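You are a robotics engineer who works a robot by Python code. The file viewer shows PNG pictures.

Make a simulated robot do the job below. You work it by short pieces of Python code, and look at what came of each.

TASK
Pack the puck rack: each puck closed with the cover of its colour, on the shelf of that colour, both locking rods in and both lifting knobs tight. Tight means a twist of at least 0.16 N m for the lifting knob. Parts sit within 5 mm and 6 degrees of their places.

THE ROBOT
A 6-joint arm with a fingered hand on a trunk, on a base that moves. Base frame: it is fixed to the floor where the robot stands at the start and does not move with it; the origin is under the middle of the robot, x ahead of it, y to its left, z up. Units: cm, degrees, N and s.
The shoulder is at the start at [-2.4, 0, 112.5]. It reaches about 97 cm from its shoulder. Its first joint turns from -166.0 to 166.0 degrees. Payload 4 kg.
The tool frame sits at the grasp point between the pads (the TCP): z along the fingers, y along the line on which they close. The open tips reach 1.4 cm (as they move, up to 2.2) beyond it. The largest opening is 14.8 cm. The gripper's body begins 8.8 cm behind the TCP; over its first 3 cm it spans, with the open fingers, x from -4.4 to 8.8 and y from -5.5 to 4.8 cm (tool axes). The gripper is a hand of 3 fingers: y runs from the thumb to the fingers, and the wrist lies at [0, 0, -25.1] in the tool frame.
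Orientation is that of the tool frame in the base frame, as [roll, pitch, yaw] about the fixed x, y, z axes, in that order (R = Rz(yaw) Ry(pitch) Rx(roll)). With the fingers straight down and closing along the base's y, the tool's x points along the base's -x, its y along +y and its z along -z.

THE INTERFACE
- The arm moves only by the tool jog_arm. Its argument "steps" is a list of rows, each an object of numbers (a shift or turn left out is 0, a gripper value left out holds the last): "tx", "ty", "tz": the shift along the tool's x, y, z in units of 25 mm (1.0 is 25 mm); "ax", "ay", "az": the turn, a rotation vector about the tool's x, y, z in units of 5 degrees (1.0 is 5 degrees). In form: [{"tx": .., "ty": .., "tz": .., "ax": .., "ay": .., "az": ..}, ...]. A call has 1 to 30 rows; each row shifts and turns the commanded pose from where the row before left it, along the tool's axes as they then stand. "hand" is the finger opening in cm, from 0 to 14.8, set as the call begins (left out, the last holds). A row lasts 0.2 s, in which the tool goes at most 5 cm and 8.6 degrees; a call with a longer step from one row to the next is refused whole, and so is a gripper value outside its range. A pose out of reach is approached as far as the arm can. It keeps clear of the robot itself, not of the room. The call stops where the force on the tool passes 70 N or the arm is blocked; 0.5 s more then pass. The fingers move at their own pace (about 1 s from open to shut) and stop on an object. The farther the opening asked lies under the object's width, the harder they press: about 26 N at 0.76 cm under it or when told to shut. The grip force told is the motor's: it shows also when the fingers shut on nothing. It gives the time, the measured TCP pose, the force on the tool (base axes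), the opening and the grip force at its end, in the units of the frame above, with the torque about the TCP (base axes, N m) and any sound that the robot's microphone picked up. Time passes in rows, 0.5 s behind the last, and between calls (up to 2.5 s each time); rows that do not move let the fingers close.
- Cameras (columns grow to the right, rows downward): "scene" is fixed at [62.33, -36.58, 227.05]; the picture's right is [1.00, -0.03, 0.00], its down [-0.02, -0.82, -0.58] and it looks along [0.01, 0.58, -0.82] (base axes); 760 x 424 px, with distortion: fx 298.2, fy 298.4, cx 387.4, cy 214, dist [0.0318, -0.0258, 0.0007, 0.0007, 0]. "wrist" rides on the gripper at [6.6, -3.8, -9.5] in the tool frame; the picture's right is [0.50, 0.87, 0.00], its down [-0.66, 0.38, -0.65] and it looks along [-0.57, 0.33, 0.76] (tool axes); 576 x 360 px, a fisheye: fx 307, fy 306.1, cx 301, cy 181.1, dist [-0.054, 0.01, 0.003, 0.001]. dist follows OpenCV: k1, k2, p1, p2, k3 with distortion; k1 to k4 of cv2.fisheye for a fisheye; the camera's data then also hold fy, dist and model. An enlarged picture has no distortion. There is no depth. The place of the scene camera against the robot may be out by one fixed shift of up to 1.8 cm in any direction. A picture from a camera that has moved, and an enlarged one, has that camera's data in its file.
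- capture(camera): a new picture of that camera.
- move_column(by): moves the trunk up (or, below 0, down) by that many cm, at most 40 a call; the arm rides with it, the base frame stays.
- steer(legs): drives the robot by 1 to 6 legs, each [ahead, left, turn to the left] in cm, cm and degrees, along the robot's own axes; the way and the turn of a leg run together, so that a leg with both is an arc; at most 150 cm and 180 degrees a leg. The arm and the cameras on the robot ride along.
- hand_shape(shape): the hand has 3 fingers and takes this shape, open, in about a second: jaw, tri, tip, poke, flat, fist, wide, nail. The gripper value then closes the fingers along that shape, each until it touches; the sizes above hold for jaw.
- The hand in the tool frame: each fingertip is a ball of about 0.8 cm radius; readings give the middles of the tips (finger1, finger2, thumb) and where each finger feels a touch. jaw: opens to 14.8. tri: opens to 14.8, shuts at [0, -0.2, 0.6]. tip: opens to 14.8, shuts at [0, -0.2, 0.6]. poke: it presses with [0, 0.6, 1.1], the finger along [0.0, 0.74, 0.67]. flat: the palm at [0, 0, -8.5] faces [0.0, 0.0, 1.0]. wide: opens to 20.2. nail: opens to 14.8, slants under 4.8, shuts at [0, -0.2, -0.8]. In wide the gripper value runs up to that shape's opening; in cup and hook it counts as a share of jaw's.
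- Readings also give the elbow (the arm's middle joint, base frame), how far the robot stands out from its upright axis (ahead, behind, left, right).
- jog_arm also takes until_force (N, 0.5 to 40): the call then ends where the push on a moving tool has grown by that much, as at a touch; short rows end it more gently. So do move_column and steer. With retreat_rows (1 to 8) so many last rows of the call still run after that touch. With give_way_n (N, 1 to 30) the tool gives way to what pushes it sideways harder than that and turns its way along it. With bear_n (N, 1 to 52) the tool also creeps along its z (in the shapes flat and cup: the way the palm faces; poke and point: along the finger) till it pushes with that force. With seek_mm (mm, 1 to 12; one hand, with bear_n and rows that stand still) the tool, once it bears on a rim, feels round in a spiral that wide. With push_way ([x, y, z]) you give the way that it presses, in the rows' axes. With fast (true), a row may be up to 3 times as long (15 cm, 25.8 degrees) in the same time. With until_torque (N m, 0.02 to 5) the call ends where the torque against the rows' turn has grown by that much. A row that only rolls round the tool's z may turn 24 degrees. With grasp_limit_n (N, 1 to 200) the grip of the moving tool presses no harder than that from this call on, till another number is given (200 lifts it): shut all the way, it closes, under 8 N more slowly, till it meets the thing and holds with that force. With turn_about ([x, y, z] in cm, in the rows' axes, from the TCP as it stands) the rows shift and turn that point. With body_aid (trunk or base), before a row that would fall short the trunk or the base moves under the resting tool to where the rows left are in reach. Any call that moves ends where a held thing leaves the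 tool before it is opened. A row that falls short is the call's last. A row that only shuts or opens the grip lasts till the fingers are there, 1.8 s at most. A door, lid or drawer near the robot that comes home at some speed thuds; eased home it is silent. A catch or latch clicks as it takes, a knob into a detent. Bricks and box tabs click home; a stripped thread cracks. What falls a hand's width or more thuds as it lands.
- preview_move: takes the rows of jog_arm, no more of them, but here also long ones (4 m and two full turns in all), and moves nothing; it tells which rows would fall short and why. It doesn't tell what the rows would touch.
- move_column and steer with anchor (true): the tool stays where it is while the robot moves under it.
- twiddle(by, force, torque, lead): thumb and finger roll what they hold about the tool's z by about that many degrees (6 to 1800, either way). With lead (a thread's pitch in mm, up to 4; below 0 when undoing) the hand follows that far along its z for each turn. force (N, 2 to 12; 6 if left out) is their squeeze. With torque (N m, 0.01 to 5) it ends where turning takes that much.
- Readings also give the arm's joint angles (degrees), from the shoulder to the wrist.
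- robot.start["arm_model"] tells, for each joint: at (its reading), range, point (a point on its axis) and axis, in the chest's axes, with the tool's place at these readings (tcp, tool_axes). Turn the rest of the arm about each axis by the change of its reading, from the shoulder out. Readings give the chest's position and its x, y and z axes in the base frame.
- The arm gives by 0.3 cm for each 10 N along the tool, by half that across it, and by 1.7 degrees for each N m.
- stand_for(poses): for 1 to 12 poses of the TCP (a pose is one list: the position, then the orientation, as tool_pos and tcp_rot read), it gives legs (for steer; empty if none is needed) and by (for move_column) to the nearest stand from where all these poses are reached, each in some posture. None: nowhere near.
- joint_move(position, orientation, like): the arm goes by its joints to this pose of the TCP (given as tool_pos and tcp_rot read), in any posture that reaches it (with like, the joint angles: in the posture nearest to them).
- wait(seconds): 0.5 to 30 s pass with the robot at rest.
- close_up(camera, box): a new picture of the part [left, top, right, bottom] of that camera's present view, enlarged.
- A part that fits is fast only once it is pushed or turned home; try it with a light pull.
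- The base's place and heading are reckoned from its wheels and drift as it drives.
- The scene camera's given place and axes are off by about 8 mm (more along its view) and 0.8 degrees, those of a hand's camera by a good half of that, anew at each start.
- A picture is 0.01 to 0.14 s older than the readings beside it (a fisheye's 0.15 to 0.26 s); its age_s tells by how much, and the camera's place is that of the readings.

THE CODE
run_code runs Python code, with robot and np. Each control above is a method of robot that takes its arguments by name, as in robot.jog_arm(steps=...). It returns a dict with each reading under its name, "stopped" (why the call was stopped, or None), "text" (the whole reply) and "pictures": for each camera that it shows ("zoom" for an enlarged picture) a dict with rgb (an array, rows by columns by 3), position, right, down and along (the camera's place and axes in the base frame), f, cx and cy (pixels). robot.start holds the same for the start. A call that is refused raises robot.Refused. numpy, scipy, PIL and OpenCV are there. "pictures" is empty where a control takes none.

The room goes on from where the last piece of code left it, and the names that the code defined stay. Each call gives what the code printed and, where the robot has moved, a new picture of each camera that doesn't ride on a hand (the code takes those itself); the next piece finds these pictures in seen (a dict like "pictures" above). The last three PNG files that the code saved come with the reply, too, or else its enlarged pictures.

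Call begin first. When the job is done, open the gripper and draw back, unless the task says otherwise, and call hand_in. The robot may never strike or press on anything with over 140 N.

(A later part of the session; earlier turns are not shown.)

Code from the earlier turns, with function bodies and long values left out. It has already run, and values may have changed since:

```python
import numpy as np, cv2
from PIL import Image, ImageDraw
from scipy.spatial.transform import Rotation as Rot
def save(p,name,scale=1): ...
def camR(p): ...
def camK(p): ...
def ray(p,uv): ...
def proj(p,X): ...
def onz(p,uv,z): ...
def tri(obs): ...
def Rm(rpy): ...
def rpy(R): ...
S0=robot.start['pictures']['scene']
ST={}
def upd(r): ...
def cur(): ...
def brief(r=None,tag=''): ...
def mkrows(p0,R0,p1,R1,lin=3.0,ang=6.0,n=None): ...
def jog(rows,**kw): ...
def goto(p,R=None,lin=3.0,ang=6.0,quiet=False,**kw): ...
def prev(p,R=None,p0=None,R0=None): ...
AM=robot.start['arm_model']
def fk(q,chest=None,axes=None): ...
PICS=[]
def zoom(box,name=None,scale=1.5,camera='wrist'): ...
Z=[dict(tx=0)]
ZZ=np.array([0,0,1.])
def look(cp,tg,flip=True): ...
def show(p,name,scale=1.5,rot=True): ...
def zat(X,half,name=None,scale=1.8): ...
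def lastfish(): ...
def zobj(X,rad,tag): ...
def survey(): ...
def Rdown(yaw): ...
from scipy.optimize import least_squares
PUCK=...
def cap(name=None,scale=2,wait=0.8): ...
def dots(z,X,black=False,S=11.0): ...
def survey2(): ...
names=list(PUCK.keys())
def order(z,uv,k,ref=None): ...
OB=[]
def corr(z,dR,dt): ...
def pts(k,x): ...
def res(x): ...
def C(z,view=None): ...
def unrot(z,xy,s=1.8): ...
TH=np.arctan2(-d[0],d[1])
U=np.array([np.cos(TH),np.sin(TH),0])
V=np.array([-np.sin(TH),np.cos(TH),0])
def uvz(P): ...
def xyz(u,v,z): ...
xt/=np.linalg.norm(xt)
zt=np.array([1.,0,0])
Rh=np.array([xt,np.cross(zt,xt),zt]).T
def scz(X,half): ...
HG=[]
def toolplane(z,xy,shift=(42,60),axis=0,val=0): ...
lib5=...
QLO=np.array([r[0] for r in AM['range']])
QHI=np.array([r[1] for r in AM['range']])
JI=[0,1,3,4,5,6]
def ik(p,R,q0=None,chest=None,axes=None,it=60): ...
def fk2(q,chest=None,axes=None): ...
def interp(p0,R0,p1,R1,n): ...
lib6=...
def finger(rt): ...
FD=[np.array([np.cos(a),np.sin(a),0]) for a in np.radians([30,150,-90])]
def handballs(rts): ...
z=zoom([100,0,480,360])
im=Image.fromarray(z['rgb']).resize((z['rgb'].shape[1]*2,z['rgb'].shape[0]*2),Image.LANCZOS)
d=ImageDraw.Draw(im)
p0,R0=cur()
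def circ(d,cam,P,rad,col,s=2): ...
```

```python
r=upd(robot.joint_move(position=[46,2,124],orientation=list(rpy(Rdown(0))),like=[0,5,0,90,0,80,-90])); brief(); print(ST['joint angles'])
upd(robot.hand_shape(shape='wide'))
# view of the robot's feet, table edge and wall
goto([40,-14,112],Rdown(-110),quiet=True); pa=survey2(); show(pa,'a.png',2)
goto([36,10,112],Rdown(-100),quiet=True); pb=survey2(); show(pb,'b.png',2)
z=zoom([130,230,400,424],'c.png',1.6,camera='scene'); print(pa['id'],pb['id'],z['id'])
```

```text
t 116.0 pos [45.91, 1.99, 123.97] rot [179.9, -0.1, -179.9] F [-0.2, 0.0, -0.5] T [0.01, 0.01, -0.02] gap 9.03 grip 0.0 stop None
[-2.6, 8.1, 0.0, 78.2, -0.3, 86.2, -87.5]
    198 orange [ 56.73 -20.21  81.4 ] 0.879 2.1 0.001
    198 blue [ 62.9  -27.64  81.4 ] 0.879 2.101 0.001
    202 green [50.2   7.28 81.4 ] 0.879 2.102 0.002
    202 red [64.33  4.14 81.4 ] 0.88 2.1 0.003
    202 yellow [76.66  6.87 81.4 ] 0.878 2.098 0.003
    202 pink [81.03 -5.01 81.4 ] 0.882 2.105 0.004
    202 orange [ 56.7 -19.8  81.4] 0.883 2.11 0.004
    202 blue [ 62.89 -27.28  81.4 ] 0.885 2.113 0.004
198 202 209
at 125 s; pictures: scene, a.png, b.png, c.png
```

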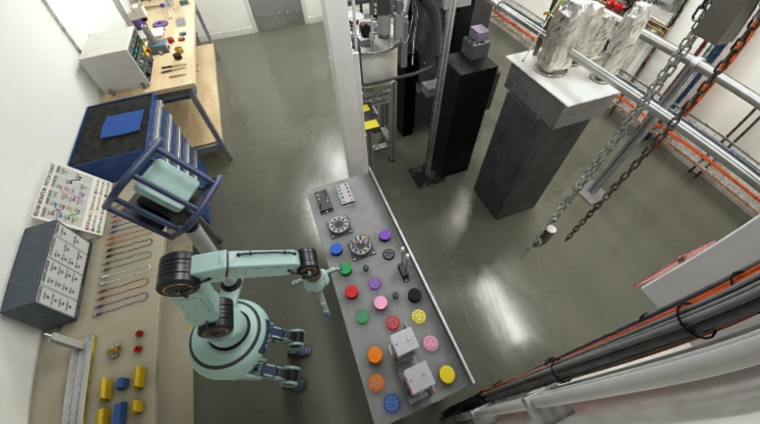

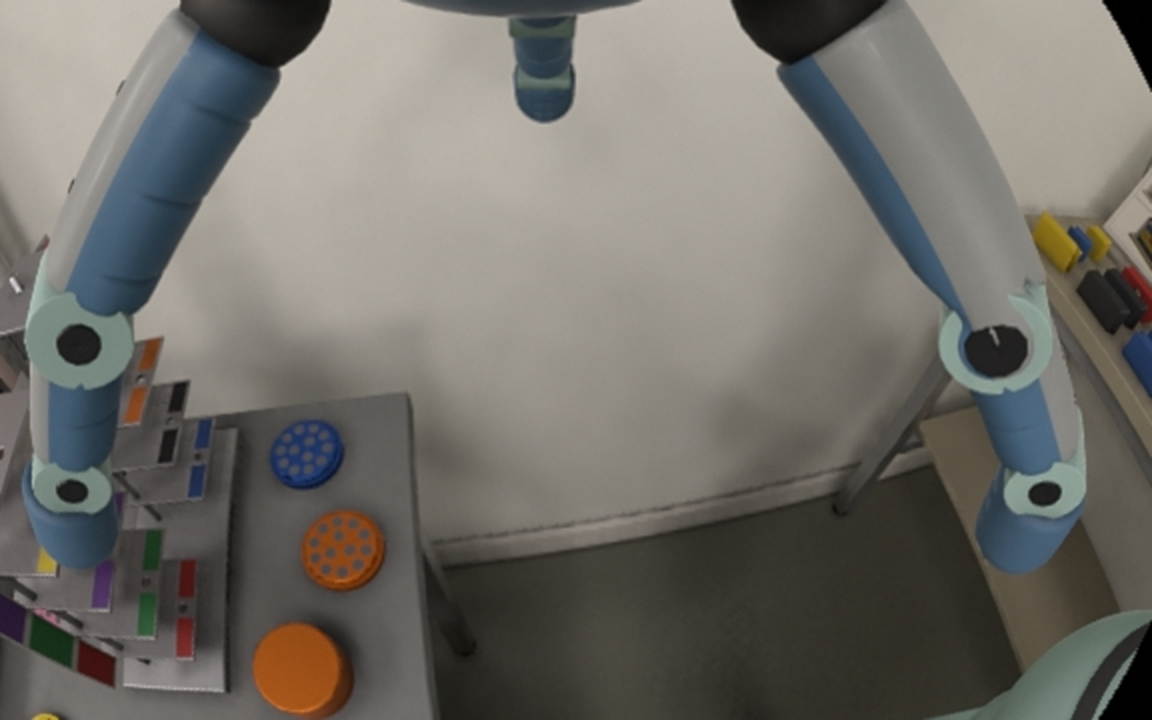

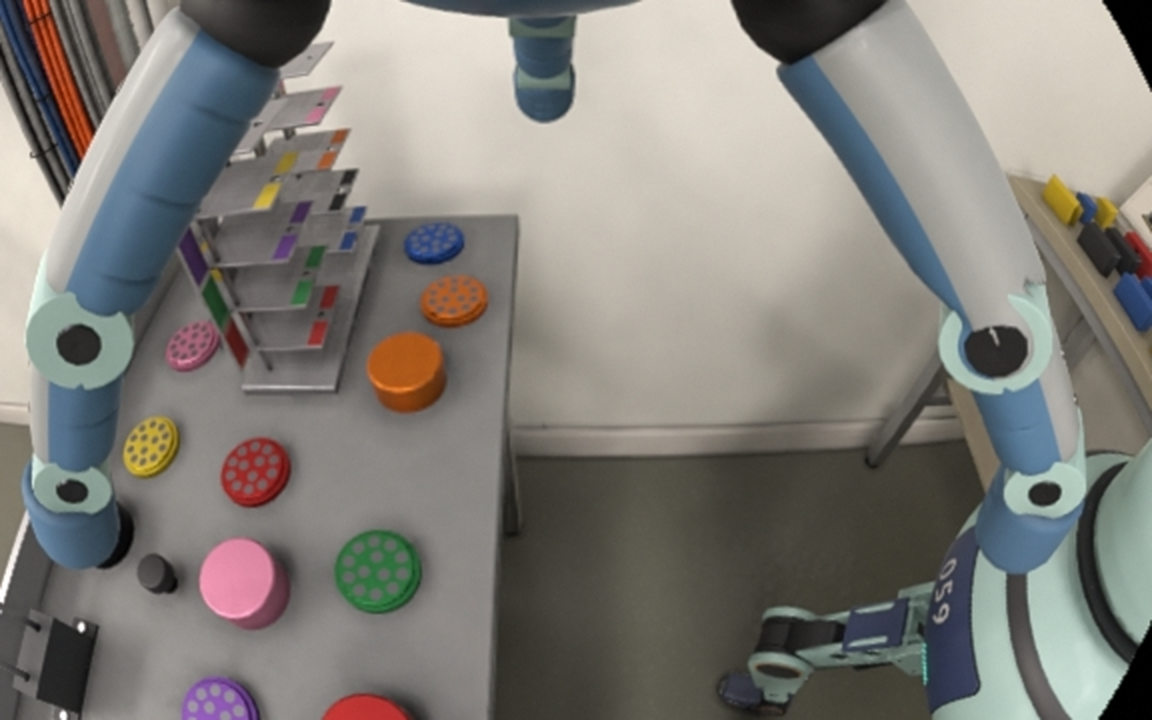

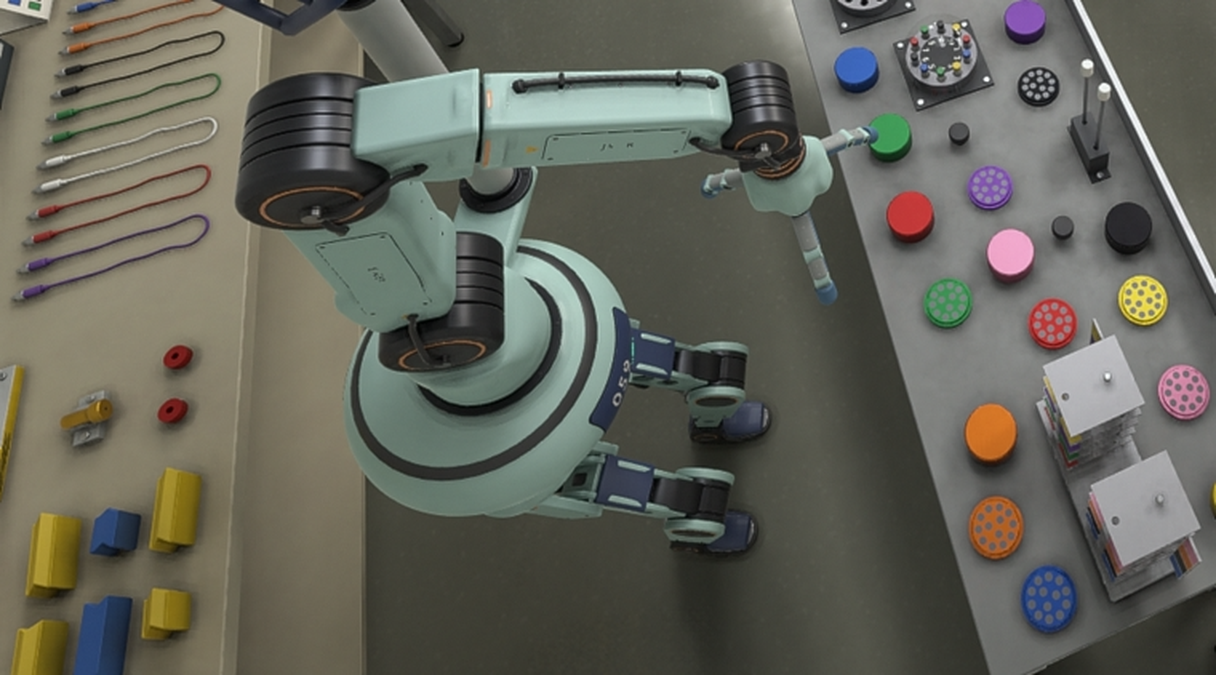

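```python
ca,cb=C(pa),C(pb)
TZ=80.2
print('edge',uvz(onz(ca,unrot(ca,[(407,394),(417,520),(433,700),(200,417)],2),TZ)))
print('edge',uvz(onz(cb,unrot(cb,[(517,216),(507,400),(497,600),(491,715),(370,217)],2),TZ)))
print('wall',onz(ca,unrot(ca,[(445,566),(800,503)],2),0),onz(cb,unrot(cb,[(520,458),(860,454)],2),0))
print('leg',uvz(onz(ca,unrot(ca,[(464,652)],2),0)),uvz(onz(cb,unrot(cb,[(513,532)],2),0)))
print('bench leg',onz(cb,unrot(cb,[(872,465)],2),0),'toe',onz(cb,unrot(cb,[(718,690)],2),2))
for zz in(70,80,90): print('trunk',onz(cb,unrot(cb,[(926,660)],2),zz),onz(PICS[209],np.array([(632,355),(490,515),(345,400),(530,240)])/1.6,zz))
print('knee',onz(cb,unrot(cb,[(752,650)],2),35))
# covers, knobs, rods from earlier settled views
for vid,name in[(149,'a.png'),(131,'b.png')]: show(PICS[vid],name,2)
```

```text
edge [[ 39.61 -53.02  80.2 ]
 [ 39.63 -40.52  80.2 ]
 [ 40.13 -26.18  80.2 ]
 [ 60.61 -53.79  80.2 ]]
edge [[ 39.57 -53.02  80.2 ]
 [ 39.99 -26.58  80.2 ]
 [ 40.44  -8.6   80.2 ]
 [ 40.78   0.12  80.2 ]
 [ 57.51 -54.19  80.2 ]]
wall [[ 68.15 -47.48   0.  ]
 [ -9.54 -75.34   0.  ]] [[ 64.87 -48.39   0.  ]
 [-16.75 -76.56   0.  ]]
leg [[ 44.67 -49.27   0.  ]] [[ 44.01 -49.79  -0.  ]]
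bench leg [[-20.51 -74.17  -0.  ]] toe [[ 7.59 -8.92  2.  ]]
trunk [[ 0.84 -0.5  70.  ]] [[  5.03   3.01  70.  ]
 [ -9.89 -17.07  70.  ]
 [-34.39  -2.07  70.  ]
 [-14.08  20.51  70.  ]]
trunk [[ 6.85  3.   80.  ]] [[  8.68   0.49  80.  ]
 [ -5.29 -18.31  80.  ]
 [-28.23  -4.27  80.  ]
 [ -9.21  16.87  80.  ]]
trunk [[12.85  6.51 90.  ]] [[ 12.33  -2.03  90.  ]
 [ -0.69 -19.55  90.  ]
 [-22.07  -6.47  90.  ]
 [ -4.35  13.24  90.  ]]
knee [[10.96 -8.92 35.  ]]
at 125 s; pictures: a.png, b.png
```

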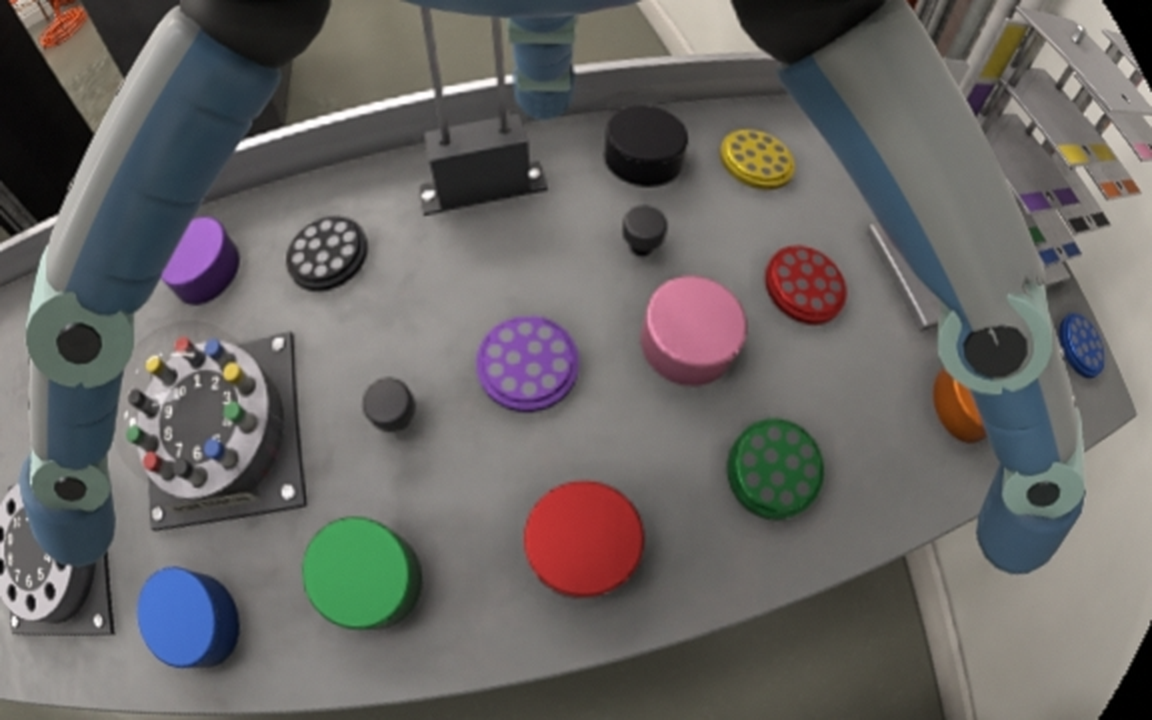

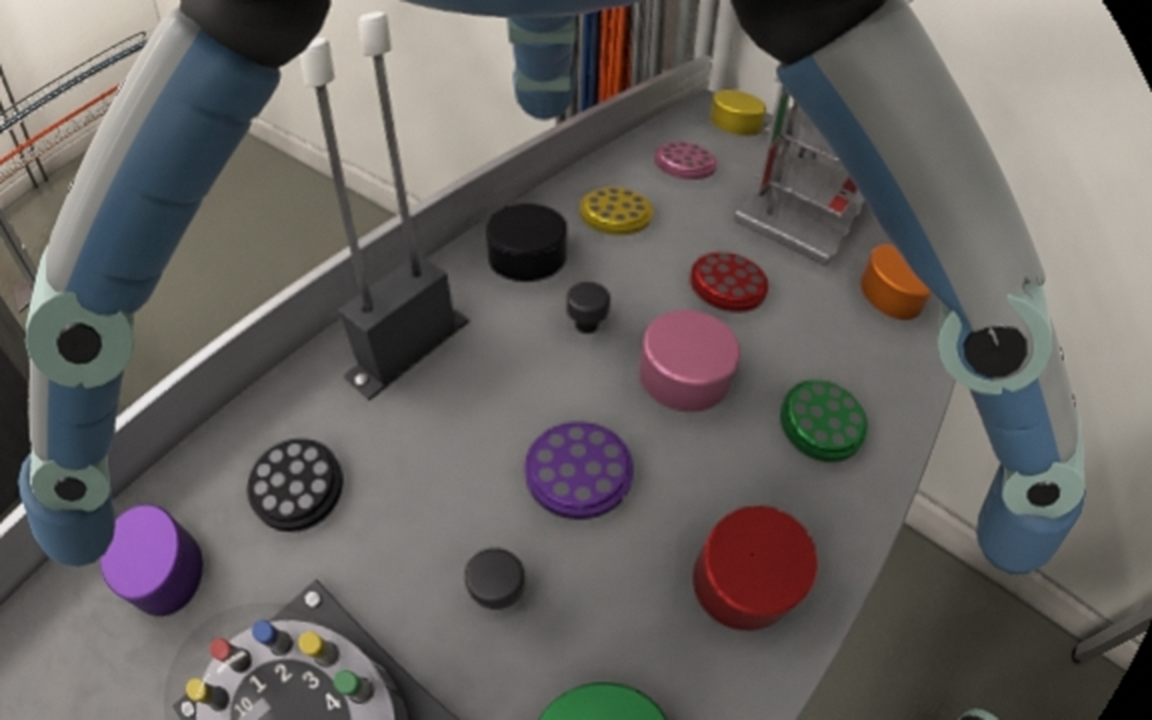

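```python
lib7=r'''
SHZ=[85.19,90.19,95.19,100.19,105.19]; TV=[-32.91,-45.89]
def boxes():
    B={}
    for t,v in enumerate(TV):
        for i,z in enumerate(SHZ): B['shelf%d_%d'%(t,i)]=(56.17,64.95,v-4,v+4,z-0.3,z)
        B['spine%d'%t]=(64.6,65.0,v-1.25,v+1.25,81,105)
        for s in(-1,1): B['post%d_%d'%(t,s)]=(62.7,63.2,v+s*3.3-.25,v+s*3.3+.25,81,105)
        B['stud%d'%t]=(61.85,62.65,v-.4,v+.4,105,106.4)
    B['flag0']=(63.55,63.85,TV[0]+4,TV[0]+6.7,84.9,105); B['flag1']=(63.55,63.85,TV[1]-6.7,TV[1]-4,84.9,105)
    B['rackbase']=(55.7,66,-51.35,-27.5,80,81.22)
    B['table']=(40.2,86,-54,82,77.5,80.2); B['tableR']=(39.6,86,-54,-28,77.5,80.2); B['tableL']=(40.2,86,-54,82,77.5,80.2)
    B['rail']=(82.3,85,-55,82,80,86)
    B['wall']=(-100,200,-90,-67,0,250); B['pipes']=(80,200,-90,-58,0,250)
    B['carousel']=(55,68,19,33,80,88)
    B.update(EXTRA)
    return B
EXTRA={}
CYL={}   # name:(u,v,r,z0,z1)
def dists(P,skip=()):
    # P: N x 4 in base frame (with radius)
    Q=uvz(P[:,:3]); out={}
    for k,b in boxes().items():
        if any(k.startswith(s) for s in skip): continue
        lo=np.array(b[0::2]);hi=np.array(b[1::2]); d=np.maximum(lo-Q,Q-hi)
        out[k]=np.linalg.norm(np.maximum(d,0),axis=1)+np.minimum(d.max(1),0)-P[:,3]
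    for k,(u,v,r,z0,z1) in CYL.items():
        if any(k.startswith(s) for s in skip): continue
        d=np.c_[np.hypot(Q[:,0]-u,Q[:,1]-v)-r,np.maximum(z0-Q[:,2],Q[:,2]-z1)]
        out[k]=np.linalg.norm(np.maximum(d,0),axis=1)+np.minimum(d.max(1),0)-P[:,3]
    return out
def clear(p,R,rts,q=None,skip=(),held=None,n=3):
    B,T=handballs(rts); T=list(T)
    if held is not None: B=np.r_[B,held]; T+=['held']*len(held)
    P=np.c_[B[:,:3]@R.T+p,B[:,3]]
    if q is not None:
        pts=fk2(q)[2]; A=[]
        for s in np.linspace(0,1,12): A.append(np.r_[pts[4]+(pts[5]-pts[4])*s,5.0]); T.append('forearm')
        A.append(np.r_[pts[3],8]); T.append('elbow')
        P=np.r_[P,A]
    o=dists(P,skip); l=sorted([(round(float(d.min()),2),k,T[int(d.argmin())]) for k,d in o.items()])
    return l[:n]
def RT(g): return g/2+0.8
def check(way,rts,skip=(),held=None,start=None,q0=None,verbose=True):
    p,R=cur() if start is None else start; q=np.array(ST['joint angles'] if q0 is None else q0); worst=(99,); emax=0; jump=0; lim=999; s6=999
    for p1,R1 in way:
        n=int(max(2,np.linalg.norm(p1-p)/1.5,np.degrees(Rot.from_matrix(R.T@R1).magnitude())/4))
        for pp,RR in interp(p,R,p1,R1,n):
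            q2,e=ik(pp,RR,q); jump=max(jump,np.abs(q2-q).max()); q=q2; emax=max(emax,e)
            lim=min(lim,np.minimum(q-QLO,QHI-q)[JI].min()); s6=min(s6,abs(q[5]))
            c=clear(pp,RR,rts,q,skip,held,1)[0]
            if c[0]<worst[0]: worst=c
        p,R=np.array(p1),R1
    if verbose: print('check: clear',worst,'ikerr %.2f jump %.0f lim %.0f |q6|min %.0f'%(emax,jump,lim,s6),'q',q.round(0))
    return dict(clear=worst[0],what=worst,err=emax,jump=jump,lim=lim,q=q)
def go(way,g=None,minc=0.5,skip=(),held=None,rts=None,**kw):
    if isinstance(way,tuple): way=[way]
    if rts is None: rts=RT(max(g or 0,ST['finger_gap']))
    c=check(way,rts,skip,held,verbose=False)
    if c['clear']<minc or c['err']>0.3 or c['jump']>25: raise RuntimeError('unsafe %s'%c)
    if g is not None: kw['hand']=g
    kw.setdefault('quiet',True)
    for p,R in way:
        r=goto(p,R,**kw); kw.pop('hand',None)
        if r['stopped']: raise RuntimeError('stopped '+str(r['stopped']))
        if np.linalg.norm(cur()[0]-p)>1.5: raise RuntimeError('short')
    return r
'''
exec(lib7)
c149,c131=C(PICS[149]),C(PICS[131])
G={'red':((585,541),(755,560)),'pink':((696,320),(690,345)),'black':((647,131),(527,224)),'purple':((192,249),(140,553)),'knobA':((386,400),(494,573)),'knobB':((646,222),(588,296)),'rodh1':((445,142),(367,306)),'rodh2':((504,131),(416,272))}
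for k,(a,b) in G.items():
    P,e=tri([(c149,unrot(c149,a,2)),(c131,unrot(c131,b,2))]); print(k,uvz(P),e)
print(uvz(onz(c149,unrot(c149,[(358,573),(183,617)],2),83.2)))
print(uvz(onz(c131,unrot(c131,[(738,101)],2),83.2)),uvz(onz(cb,unrot(cb,[(406,359)],2),83.2)))
print('rail',uvz(onz(c131,unrot(c131,[(710,95),(480,215),(100,520)],2),80.2)),uvz(onz(c149,unrot(c149,[(780,92),(350,165)],2),80.2)))
print('railtop',uvz(onz(c131,unrot(c131,[(710,60),(480,175),(200,372)],2),85)))
print('carousel',uvz(onz(c149,unrot(c149,[(292,335),(305,505),(153,528)],2),80.5)))
for uv in [(317,40),(373,15)]:
    for zz in (103,104,105,106): print(uv,uvz(onz(c131,unrot(c131,[uv],2),zz)))
```

```text
red [48.71  2.58 82.08] [0.16 0.16]
pink [60.06 -8.19 82.96] [0.04 0.04]
black [ 76.8  -10.85  83.58] [0.02 0.02]
purple [77.13 27.26 82.42] [0.13 0.13]
knobA [59.65 12.1  83.16] [0. 0.]
knobB [68.37 -7.67 82.95] [0.02 0.02]
rodh1 [77.16  4.85 86.14] [0.06 0.06]
rodh2 [77.05  0.49 86.09] [0.06 0.06]
[[49.55 15.73 83.2 ]
 [48.43 28.47 83.2 ]]
[[ 74.72 -47.61  83.2 ]] [[ 48.64 -28.87  83.2 ]]
rail [[ 80.75 -52.83  80.2 ]
 [ 84.18 -12.67  80.2 ]
 [ 83.9   29.49  80.2 ]] [[ 83.43 -28.4   80.2 ]
 [ 83.5   13.22  80.2 ]]
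railtop [[ 81.81 -53.67  85.  ]
 [ 83.51 -12.46  85.  ]
 [ 83.5   16.06  85.  ]]
carousel [[67.66 18.94 80.5 ]
 [54.99 19.31 80.5 ]
 [55.42 32.13 80.5 ]]
(317, 40) [[ 81.52   1.66 103.  ]]
(317, 40) [[ 78.52   3.32 104.  ]]
(317, 40) [[ 75.52   4.99 105.  ]]
(317, 40) [[ 72.53   6.65 106.  ]]
(373, 15) [[ 82.09  -2.92 103.  ]]
(373, 15) [[ 79.04  -0.81 104.  ]]
(373, 15) [[ 75.99   1.29 105.  ]]
(373, 15) [[ 72.94   3.4  106.  ]]
at 125 s; pictures: none, as the robot has not moved
```

```python
COVp=dict(red=(48.9,2.7),pink=(60.1,-8.2),black=(76.7,-10.8),purple=(77,27),green=(49.55,15.7),blue=(48.4,28.5),yellow=(74.9,-47.6),orange=(48.6,-28.9))
for k,(u,v) in COVp.items(): CYL['cover_'+k]=(u,v,3.25,80.2,83.3)
for k in names: a=uvz(PUCK[k]); CYL['puck_'+k]=(a[0],a[1],3.25,80.2,81.4)
CYL['knobA']=(59.65,12.1,1.3,80.2,83.2); CYL['knobB']=(68.37,-7.67,1.3,80.2,83.2)
CYL['rod1']=(77.1,4.85,0.9,80.2,104.7); CYL['rod2']=(77.1,0.5,0.9,80.2,104.7)
EXTRA['holder']=(75.5,78.7,-1.3,6.6,80,86.2)
def zo(X,rad,name=None,scale=1.8,tag=''):
    z=zobj(np.array(X),rad,tag)
    if name and z is not None: show(z,name,scale)
    return z
w1=look(xyz(42,-16,108),xyz(61,-33,98)); check([w1],10.9)
go(w1); v1=survey2(); A1=zo(xyz(61,-33,100),7,'a.png'); A2=zo(xyz(48.6,-28.9,82),5); A3=zo(xyz(45.8,-38.7,81),5)
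w2=look(xyz(34,-35,106),xyz(61,-33,93)); check([w2],10.9)
go(w2); v2=survey2(); B1=zo(xyz(61,-33,100),7,'b.png'); B2=zo(xyz(48.6,-28.9,82),5); B3=zo(xyz(45.8,-38.7,81),5)
print([a and a['id'] for a in(A1,A2,A3,B1,B2,B3)])
```

```text
check: clear (1.47, 'shelf0_4', 'f1_l2') ikerr 0.00 jump 3 lim 36 |q6|min 25 q [ -1.  17.   0. 107. -24.  25. -19.]
    210 yellow [78.4  7.6 81.4] 0.896 2.14 0.004
    210 blue [ 64.24 -26.9   81.4 ] 0.894 2.135 0.004
check: clear (-0.93, 'shelf0_4', 'f1_l2') ikerr 0.01 jump 14 lim 39 |q6|min 21 q [  23.   25.    0.   98.   33.   39. -132.]
Traceback (most recent call last):
  File "code27", line 15, in <module>
    go(w2); v2=survey2(); B1=zo(xyz(61,-33,100),7,'b.png'); B2=zo(xyz(48.6,-28.9,82),5); B3=zo(xyz(45.8,-38.7,81),5)
    ~~^^^^
RuntimeError: unsafe {'clear': -0.9, 'what': (-0.9, 'shelf0_4', 'f1_l2'), 'err': np.float64(0.00902723896157096), 'jump': np.float64(13.787254987776862), 'lim': np.float64(39.256838391806184), 'q': array([  22.95,   24.76,    0.  ,   98.05,   33.32,   38.81, -132.44])}
at 128 s; pictures: scene, a.png
```

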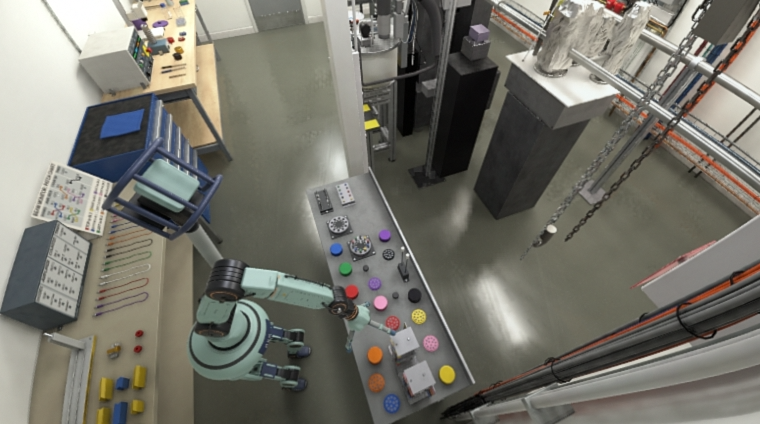

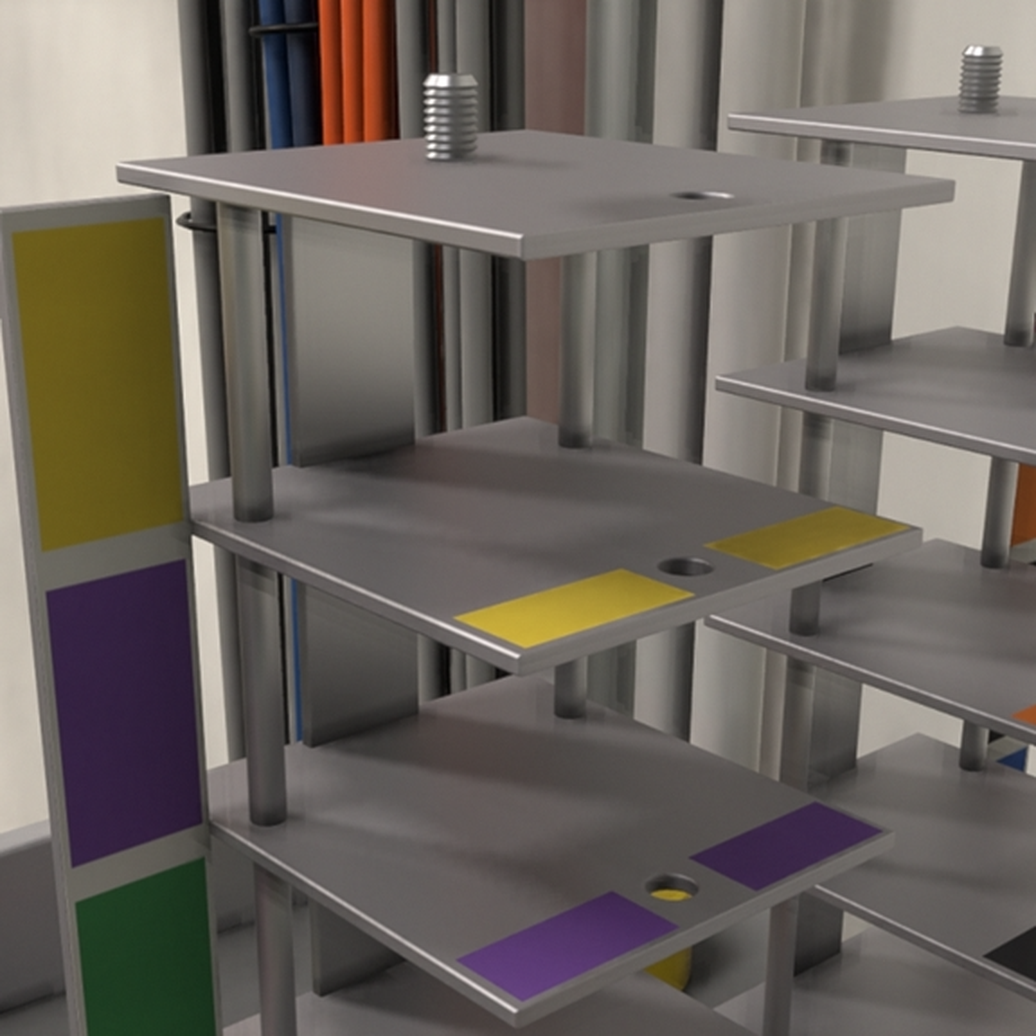

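```python
ca=C(A1)
def m(c,xy,z,s=1.8): return uvz(onz(c,unrot(c,xy,s),z))
print('hole',m(ca,[(686,567),(659,567),(713,567)],100.19))
print('corners',m(ca,[(520,657),(921,529),(524,417)],100.19))
print('postL',m(ca,[(235,515),(272,515),(253,522)],100.19),'postR',m(ca,[(560,442),(591,442),(575,447)],100.19))
print('spine',m(ca,[(301,466),(416,443)],100.19))
print('lvl2 hole',m(ca,[(671,887)],95.19),m(ca,[(251,818),(287,818),(268,825),(555,712),(587,712),(311,745),(418,712)],95.19))
print('top',m(ca,[(702,196),(671,196),(733,196),(426,155),(476,155)],105.19))
for zz in (99.85,99.9,99.95): print(m(ca,[(521,673)],zz))
go([look(xyz(34,-16,108),xyz(61,-33,98)),w2]); v2=survey2(); B1=zo(xyz(61,-33,98),7,'a.png'); B2=zo(xyz(48.6,-28.9,82),5,'b.png'); B3=zo(xyz(45.8,-38.7,81),5,'c.png')
print([a and a['id'] for a in(A1,A2,A3,B1,B2,B3)])
```

```text
hole [[ 56.98 -32.77 100.19]
 [ 57.22 -32.48 100.19]
 [ 56.74 -33.05 100.19]]
corners [[ 55.92 -28.79 100.19]
 [ 55.97 -36.69 100.19]
 [ 64.72 -36.67 100.19]]
postL [[ 62.98 -29.37 100.19]
 [ 62.63 -29.8  100.19]
 [ 62.52 -29.38 100.19]] postR [[ 63.01 -35.98 100.19]
 [ 62.68 -36.38 100.19]
 [ 62.61 -35.95 100.19]]
spine [[ 64.58 -31.69 100.19]
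 [ 64.53 -34.04 100.19]]
lvl2 hole [[ 57.02 -32.8   95.19]] [[ 62.95 -29.36  95.19]
 [ 62.58 -29.8   95.19]
 [ 62.57 -29.43  95.19]
 [ 62.97 -35.93  95.19]
 [ 62.6  -36.37  95.19]
 [ 64.64 -31.73  95.19]
 [ 64.58 -34.04  95.19]]
top [[ 56.86 -32.62 105.19]
 [ 57.1  -32.31 105.19]
 [ 56.62 -32.94 105.19]
 [ 62.6  -32.77 105.19]
 [ 62.15 -33.37 105.19]]
[[ 56.16 -29.02  99.85]]
[[ 56.07 -28.94  99.9 ]]
[[ 55.98 -28.85  99.95]]
Traceback (most recent call last):
  File "code28", line 11, in <module>
    go([look(xyz(34,-16,108),xyz(61,-33,98)),w2]); v2=survey2(); B1=zo(xyz(61,-33,98),7,'a.png'); B2=zo(xyz(48.6,-28.9,82),5,'b.png'); B3=zo(xyz(45.8,-38.7,81),5,'c.png')
    ~~^^^^^^^^^^^^^^^^^^^^^^^^^^^^^^^^^^^^^^^^^^^
RuntimeError: unsafe {'clear': 0.3, 'what': (0.3, 'shelf0_4', 'f1_l2'), 'err': np.float64(0.005762995436682187), 'jump': np.float64(24.661459425168466), 'lim': np.float64(23.355180171930186), 'q': array([  22.95,   24.76,    0.  ,   98.05,   33.32,   38.81, -132.44])}
at 128 s; pictures: none, as the robot has not moved
```

```python
w2=look(xyz(31,-33,104),xyz(58,-33,88))
way=[look(xyz(34,-16,110),xyz(58,-28,88)),w2]; check(way,10.9)
go(way); v2=survey2(); B1=zo(xyz(61,-33,95),8,'a.png'); B2=zo(xyz(48.6,-28.9,82),5,'b.png'); B3=zo(xyz(45.8,-38.7,81),5,'c.png')
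print([a and a['id'] for a in(A1,A2,A3,B1,B2,B3)])
```

```text
check: clear (-0.02, 'shelf0_4', 'f1_l2') ikerr 0.01 jump 11 lim 37 |q6|min 27 q [  22.   24.    0.  104.   28.   34. -125.]
Traceback (most recent call last):
  File "code29", line 4, in <module>
    go(way); v2=survey2(); B1=zo(xyz(61,-33,95),8,'a.png'); B2=zo(xyz(48.6,-28.9,82),5,'b.png'); B3=zo(xyz(45.8,-38.7,81),5,'c.png')
    ~~^^^^^
RuntimeError: unsafe {'clear': 0.03, 'what': (0.03, 'shelf0_4', 'f1_l2'), 'err': np.float64(0.006385152704424429), 'jump': np.float64(11.301006280167556), 'lim': np.float64(36.51056177239467), 'q': array([  22.43,   23.72,    0.  ,  104.31,   27.98,   34.5 , -125.34])}
at 128 s; pictures: none, as the robot has not moved
```

```python
p0,R0=cur(); print(clear(p0,R0,10.9))
way=[(p0-8*U+3*V+2*ZZ,R0),w2]; check(way,10.9)
go(way); v2=survey2(); B1=zo(xyz(61,-33,95),8,'a.png'); B2=zo(xyz(48.6,-28.9,82),5,'b.png'); B3=zo(xyz(45.8,-38.7,81),5,'c.png')
print([a and a['id'] for a in(A1,A2,A3,B1,B2,B3)])
```

```text
[(1.32, 'shelf0_4', 'f1_l2'), (3.72, 'stud0', 'f1_l2'), (4.4, 'post0_1', 'f1_l2')]
check: clear (1.72, 'shelf0_4', 'f1_l2') ikerr 0.01 jump 15 lim 25 |q6|min 19 q [  22.   24.    0.  104.   28.   34. -125.]
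    215 green [51.25  8.77 81.4 ] 0.886 2.116 0.002
    215 red [65.51  5.63 81.4 ] 0.887 2.121 0.004
    215 yellow [78.01  8.41 81.4 ] 0.89 2.126 0.005
    215 blue [ 63.87 -25.85  81.4 ] 0.884 2.113 0.002
[214, None, None, 223, 224, None]
at 132 s; pictures: scene, a.png, b.png
```

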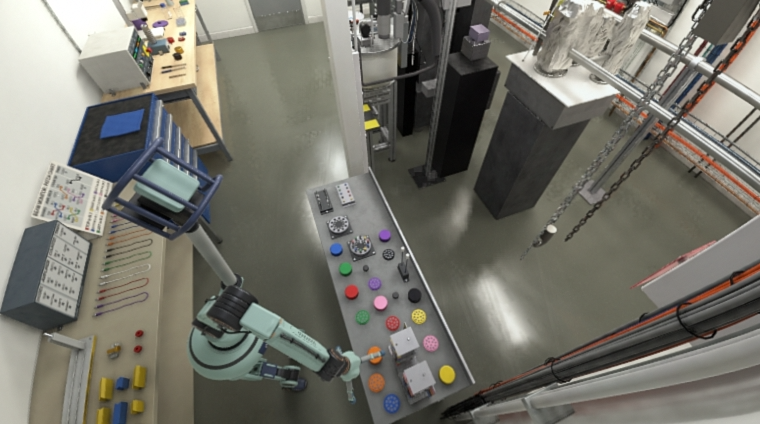

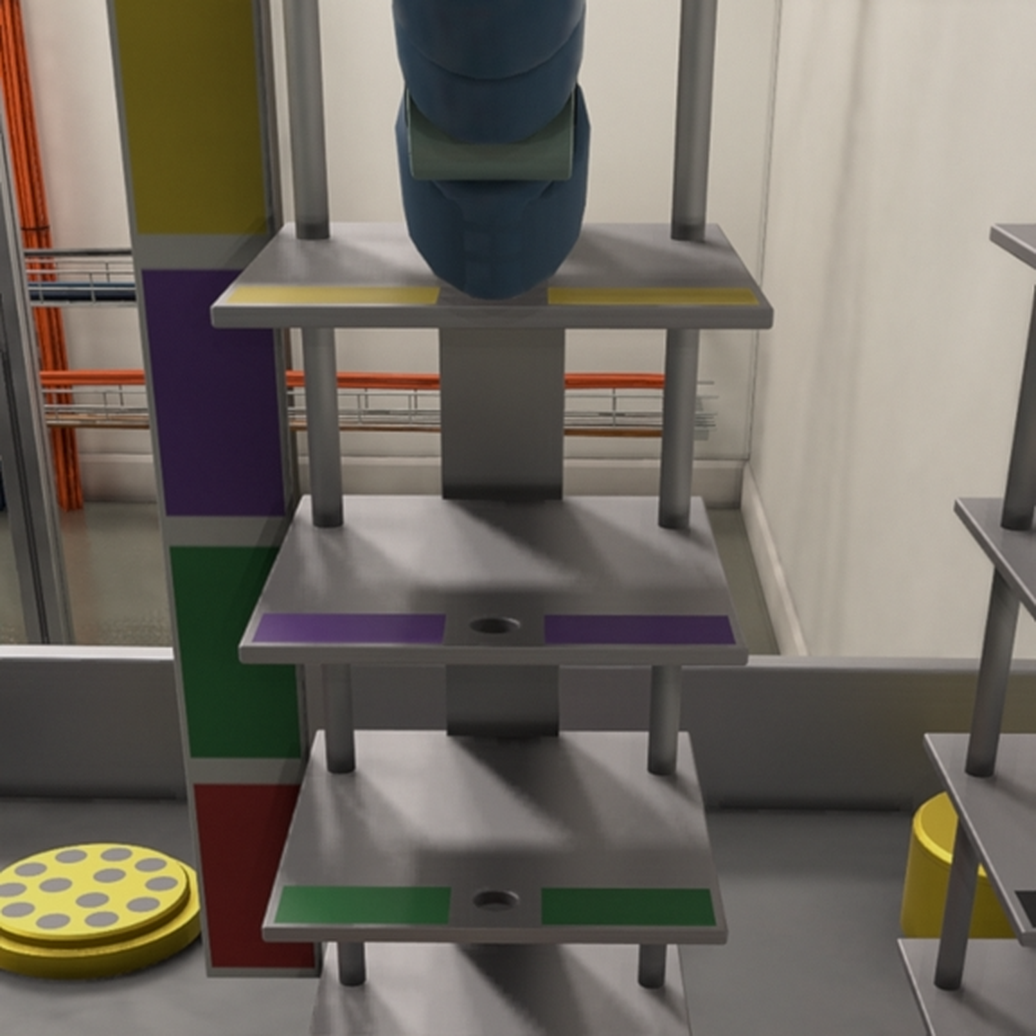

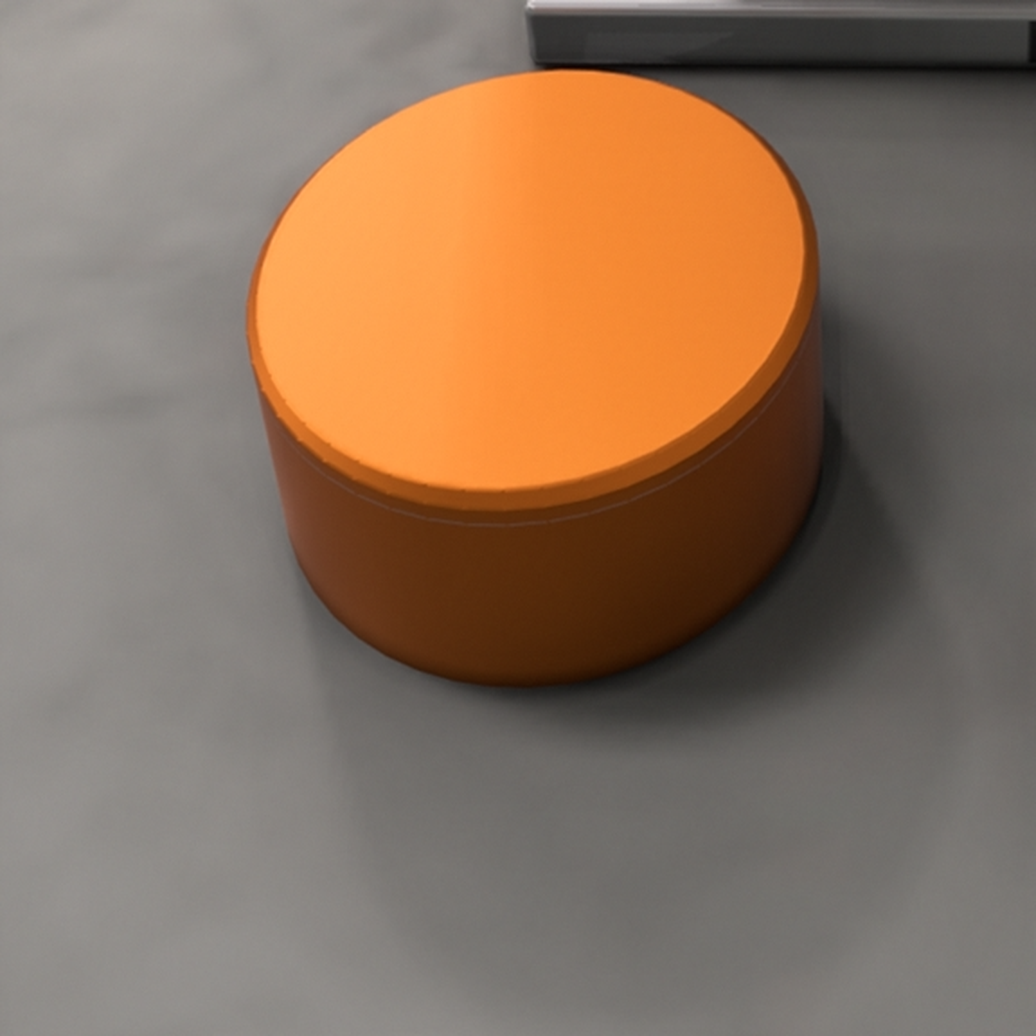

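```python
lib8=r'''
from scipy.ndimage import map_coordinates
from scipy.spatial import ConvexHull
def axframe(ax):
    ax=np.array(ax,float);ax/=np.linalg.norm(ax);a=np.cross([0,1,0],ax);a/=np.linalg.norm(a);return np.array([a,np.cross(ax,a),ax]).T
def outline(cam,c,prof,ax=ZZ,n=180):
    # prof: list of (r,h). returns silhouette samples as (r index a, angle) list for re-evaluation
    t=np.linspace(0,2*np.pi,n,endpoint=False); A=axframe(ax)
    P=np.concatenate([np.c_[r*np.cos(t),r*np.sin(t),np.full(n,h)] for r,h in prof])@A.T+c
    q=proj(cam,P); return q[ConvexHull(q).vertices]
def resample(poly,n=160):
    P=np.r_[poly,poly[:1]]; s=np.r_[0,np.cumsum(np.linalg.norm(np.diff(P,axis=0),axis=1))]
    ss=np.linspace(0,s[-1],n,endpoint=False); f=lambda x: np.c_[np.interp(x%s[-1],s,P[:,0]),np.interp(x%s[-1],s,P[:,1])]
    Q=f(ss); T=f(ss+1)-f(ss-1); T/=np.linalg.norm(T,axis=1,keepdims=True); N=np.c_[T[:,1],-T[:,0]]
    if np.mean(((Q-Q.mean(0))*N).sum(1))<0: N=-N
    return Q,N
def sdist(poly,E):
    a=poly;b=np.roll(poly,-1,0);T=b-a;T/=np.linalg.norm(T,axis=1,keepdims=True)+1e-12;N=np.c_[T[:,1],-T[:,0]]
    if np.mean(((a-a.mean(0))*N).sum(1))<0: N=-N
    return (E@N.T-(a*N).sum(1)).max(1)
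HUE=dict(red=0,orange=13,yellow=26,green=67,blue=111,purple=135,pink=167)
def score(rgb,col):
    f=cv2.GaussianBlur(rgb,(0,0),0.8)
    if col in('black','dark'): return -np.log(f.astype(float).mean(2)+8)*0.5
    if col=='white': return np.log(f.astype(float).mean(2)+8)*0.5
    hsv=cv2.cvtColor(f,cv2.COLOR_RGB2HSV).astype(float); dh=np.abs((hsv[...,0]-HUE[col]+90)%180-90)
    sat=(f.max(2).astype(float)-f.min(2))/(f.max(2)+12.)
    return sat*np.clip((24-dh)/8,0,1) if col!='blue' else sat*np.clip((hsv[...,0]-104.5)/3,0,1)*(dh<20)
def fitcyl(cams,x0,model,col,rng=(0.8,0.35,0.15,0.1),prior=None,dbg=None,mask=None,thr=0.1):
    x=np.array(x0,float); S=[score(c['rgb'],col) for c in cams]
    for rg in rng:
        EE=[]
        for cam,s in zip(cams,S):
            c,prof,ax=model(x); ppc=cam['f']/((c-cam['position'])@cam['along'])
            Q,N=resample(outline(cam,c,prof,ax)); L=max(rg*ppc,4); o=np.arange(-L,L+.01,0.5)
            G=Q[:,None]+N[:,None]*o[None,:,None]
            f=lambda G: map_coordinates(s,[G[...,1],G[...,0]],order=1,cval=np.nan)
            g=f(G-N[:,None]*1.5)-f(G+N[:,None]*1.5); g=np.nan_to_num(g,nan=-1)
            i=g.argmax(1); ok=(g.max(1)>thr)&(i>0)&(i<len(o)-1)
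            E=G[np.arange(len(Q)),i]
            if mask is not None: ok&=mask(cam,E,N)
            EE.append((E[ok],ppc))
        def res(x_):
            c,prof,ax=model(x_)
            r=[sdist(outline(cam,c,prof,ax),E)/ppc for cam,(E,ppc) in zip(cams,EE) if len(E)]
            if prior is not None: r.append((x_-x0)*np.array(prior))
            return np.concatenate(r)
        sol=least_squares(res,x,loss='cauchy',f_scale=max(rg*0.15,0.015),diff_step=None,x_scale=0.1); x=sol.x
    inl=int((np.abs(sol.fun)<0.04).sum())
    if dbg:
        ims=[]
        for cam,(E,_) in zip(cams,EE):
            im=cam['rgb'].copy(); c,prof,ax=model(x)
            cv2.polylines(im,[np.round(outline(cam,c,prof,ax)*16).astype(np.int32)],True,(0,255,255),1,cv2.LINE_AA,4)
            for e in E: cv2.circle(im,tuple(np.round(e).astype(int)),1,(255,255,255),-1)
            ims.append(cv2.resize(cv2.rotate(im,cv2.ROTATE_180),(576,576)))
        if dbg is True: DBG.extend(ims)
        else: save(np.hstack(ims),dbg)
    return x,inl
DBG=[]
def showdbg(name='d.png',w=3,size=450):
    ims=[cv2.resize(i,(size,size),interpolation=cv2.INTER_AREA) for i in DBG]
    if not ims: return
    w=min(w,len(ims))
    while len(ims)%w: ims.append(np.zeros_like(ims[0]))
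    save(np.vstack([np.hstack(ims[i:i+w]) for i in range(0,len(ims),w)]),name); DBG.clear()
'''
exec(lib8)
x,n=fitcyl([C(B2)],np.r_[xyz(48.6,-28.9,0)[:2],3.25,3.0],lambda x:(np.r_[x[:2],80.2],[(x[2],0),(x[2],x[3]-0.15),(x[2]-0.15,x[3])],ZZ),'orange',dbg=True); print(uvz(np.r_[x[:2],0]),x[2:],n)
for z,k,uv in OB:
    if z['view'] in(184,115,100) and k in('red','orange','green'):
        c=C(z); P=onz(c,uv,81.4).mean(0)
        x,n=fitcyl([c],[3.25,80.2,80.9,2.85],lambda x:(np.r_[P[:2],0],[(x[0],x[1]),(x[0],x[2]),(x[3],81.4)],ZZ),k,rng=(0.3,0.15,0.1),prior=[0,0,0.05,0.05],dbg=True); print(z['view'],k,x,n)
showdbg()
```

```text
[ 48.99 -28.7    0.  ] [3.35 3.29] 152
100 green [ 3.35 80.35 80.97  2.85] 128
100 red [ 3.36 80.28 80.97  2.85] 144
100 orange [ 3.33 80.25 81.04  2.85] 99
115 green [ 3.35 80.28 80.99  2.85] 128
115 red [ 3.35 80.27 80.98  2.91] 145
115 orange [ 3.35 80.26 80.99  2.85] 141
184 red [ 3.32 80.2  81.02  2.83] 145
184 orange [ 3.35 80.25 80.98  2.82] 157
at 132 s; pictures: d.png
```

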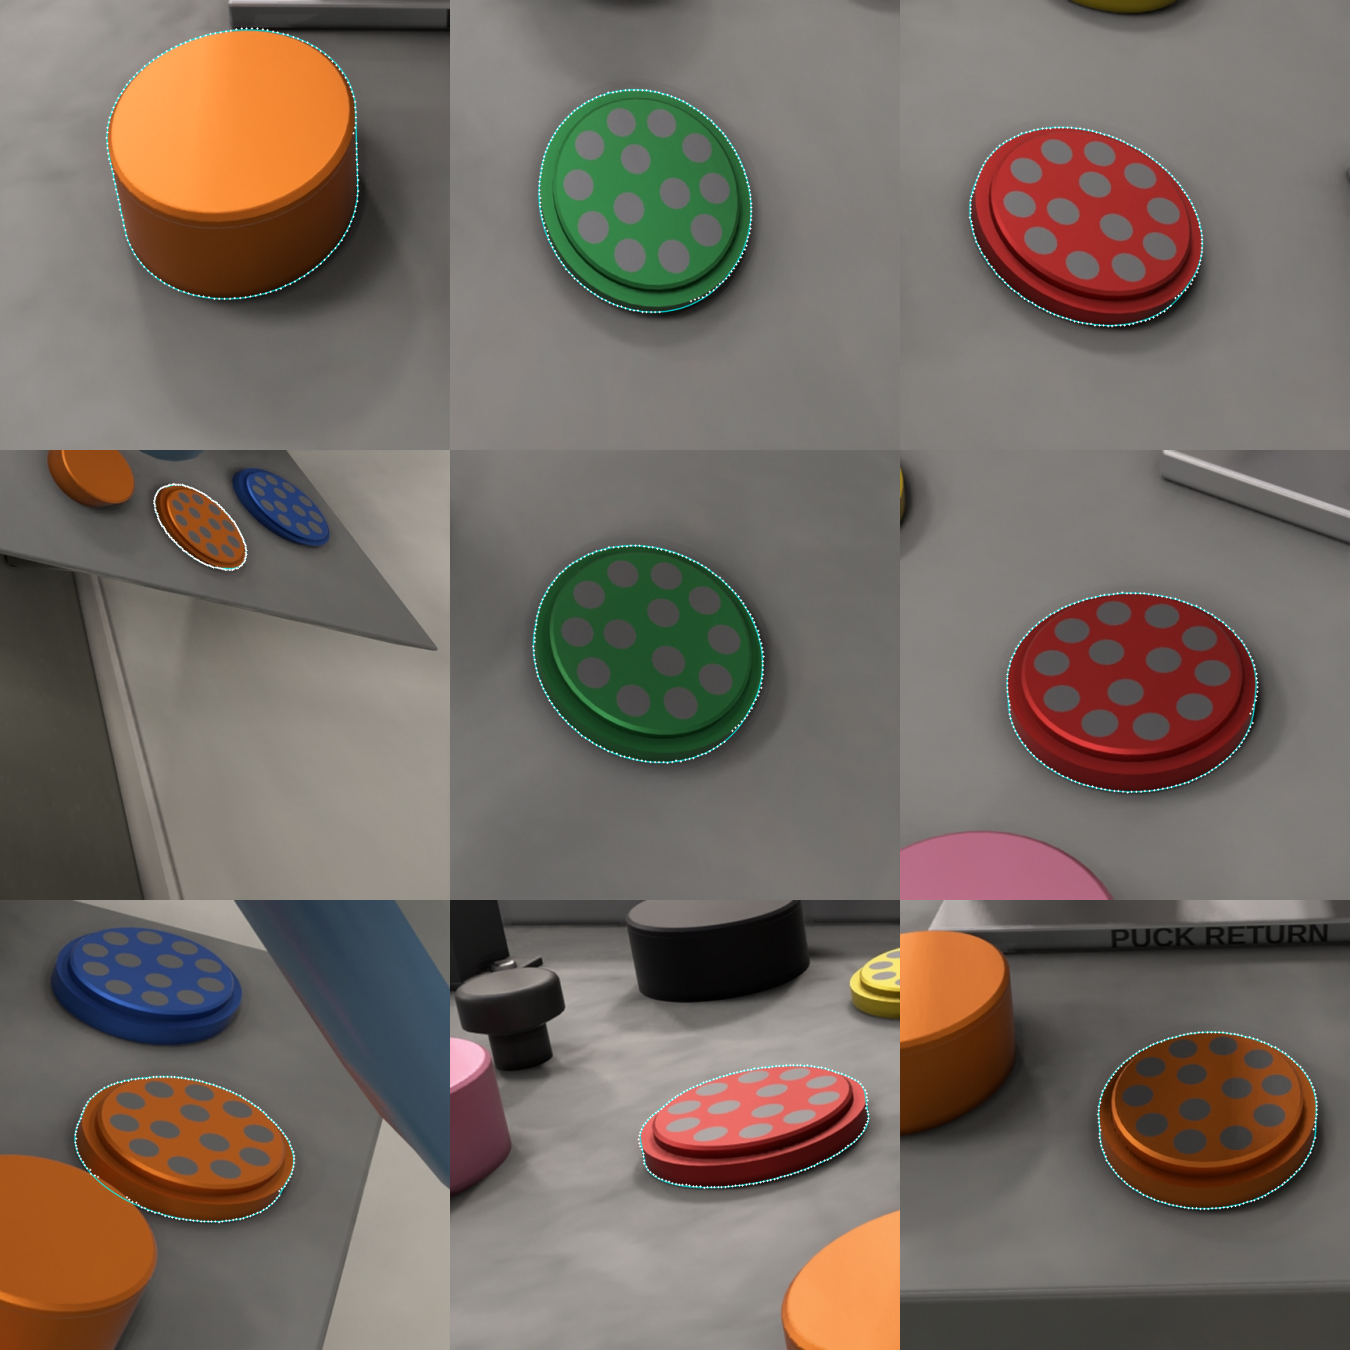

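```python
lib9=r'''
O=np.zeros(3); PR=3.35; CH=3.25; TZ=80.2
def uvz(P): P=np.array(P)-O; return np.stack([P@U,P@V,P@ZZ],-1)
def xyz(u,v,z): return O+u*U+v*V+z*ZZ
def Rd(a): return Rdown(np.degrees(TH)+a)     # a: yaw against the rack frame; -90 puts fingers 1,2 toward +u
def cprof(H): return [(PR,0),(PR,H-0.15),(PR-0.15,H)]
def fingermask(cam,E,N):
    B,_=handballs([np.hypot(t[0],t[1]) for t in cam['tips']]); P=B[:,:3]@cam['tR'].T+cam['tp']
    sel=np.array([t.startswith(('f0','f2')) for t in _]); P=P[sel]; rad=B[sel,3]+0.08
    d=ray(cam,E); w=P-cam['position']; al=d@w.T; dist=np.sqrt(np.maximum((w*w).sum(1)[None]-al**2,0))
    return (dist>rad[None]).all(1)
def shot(X,rad):
    p=lastfish(); X=np.array(X); v=X-p['position']; v/=np.linalg.norm(v); a=np.cross(v,[.3,.5,.8]);a/=np.linalg.norm(a);b=np.cross(v,a)
    t=np.linspace(0,2*np.pi,24); q=proj(p,X+rad*(np.outer(np.cos(t),a)+np.outer(np.sin(t),b)))
    lo=np.maximum(q.min(0),0); hi=np.minimum(q.max(0),[576,360])
    if (hi-lo).min()<10: return None
    z=zoom([lo[0],lo[1],hi[0],hi[1]]); z['view']=p['id']; z['tips']=ST['fingertips']
    return C(z)
def findcover(col,uv,H=None,z0=TZ,dbg=True,rng=(1.0,0.4,0.15,0.1)):
    H=H or CH; X=xyz(uv[0],uv[1],z0); c=shot(X+ZZ*H/2,5.3)
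    x,n=fitcyl([c],X,lambda x:(x,cprof(H),ZZ),col,rng=rng,prior=[0,0,0.5],dbg=dbg,mask=fingermask)
    return x,n
def findpuck(col,uv):
    X=xyz(uv[0],uv[1],81.4); c=shot(X,5)
    if c is None: return None
    d,im=dots(c,X,col=='black')
    if len(d)!=13: return None
    P=onz(c,d,X[2]); m=P.mean(0); r=np.sort(np.linalg.norm(P-m,axis=1))[3:].mean()
    return m,c['position']+(m-c['position'])*2.153/r
'''
exec(lib9)
for k in list(CYL):
    if k.startswith('cover'): CYL[k]=CYL[k][:2]+(3.35,80.2,83.45)
    if k.startswith('puck'): CYL[k]=CYL[k][:2]+(3.35,80.2,81.4)
CYL['cover_orange']=(48.99,-28.7,3.35,80.2,83.45)
p0,R0=cur()
go([(p0-3*U+6*ZZ,R0),(xyz(42,-10,104),Rd(-30))],rts=10.9)
upd(robot.hand_shape(shape='jaw'))
go([(xyz(49.55,15.7,90),Rd(-60))],g=11)
cap('a.png'); x,n=findcover('green',(49.55,15.7)); print(uvz(x),n); showdbg(size=800); print(ST['joint angles'])
```

```text
[49.77 16.14 80.05] 148
[-37.7, 35.5, 0.0, 96.3, -6.5, 42.4, -9.5]
at 139 s; pictures: scene, a.png, d.png
```

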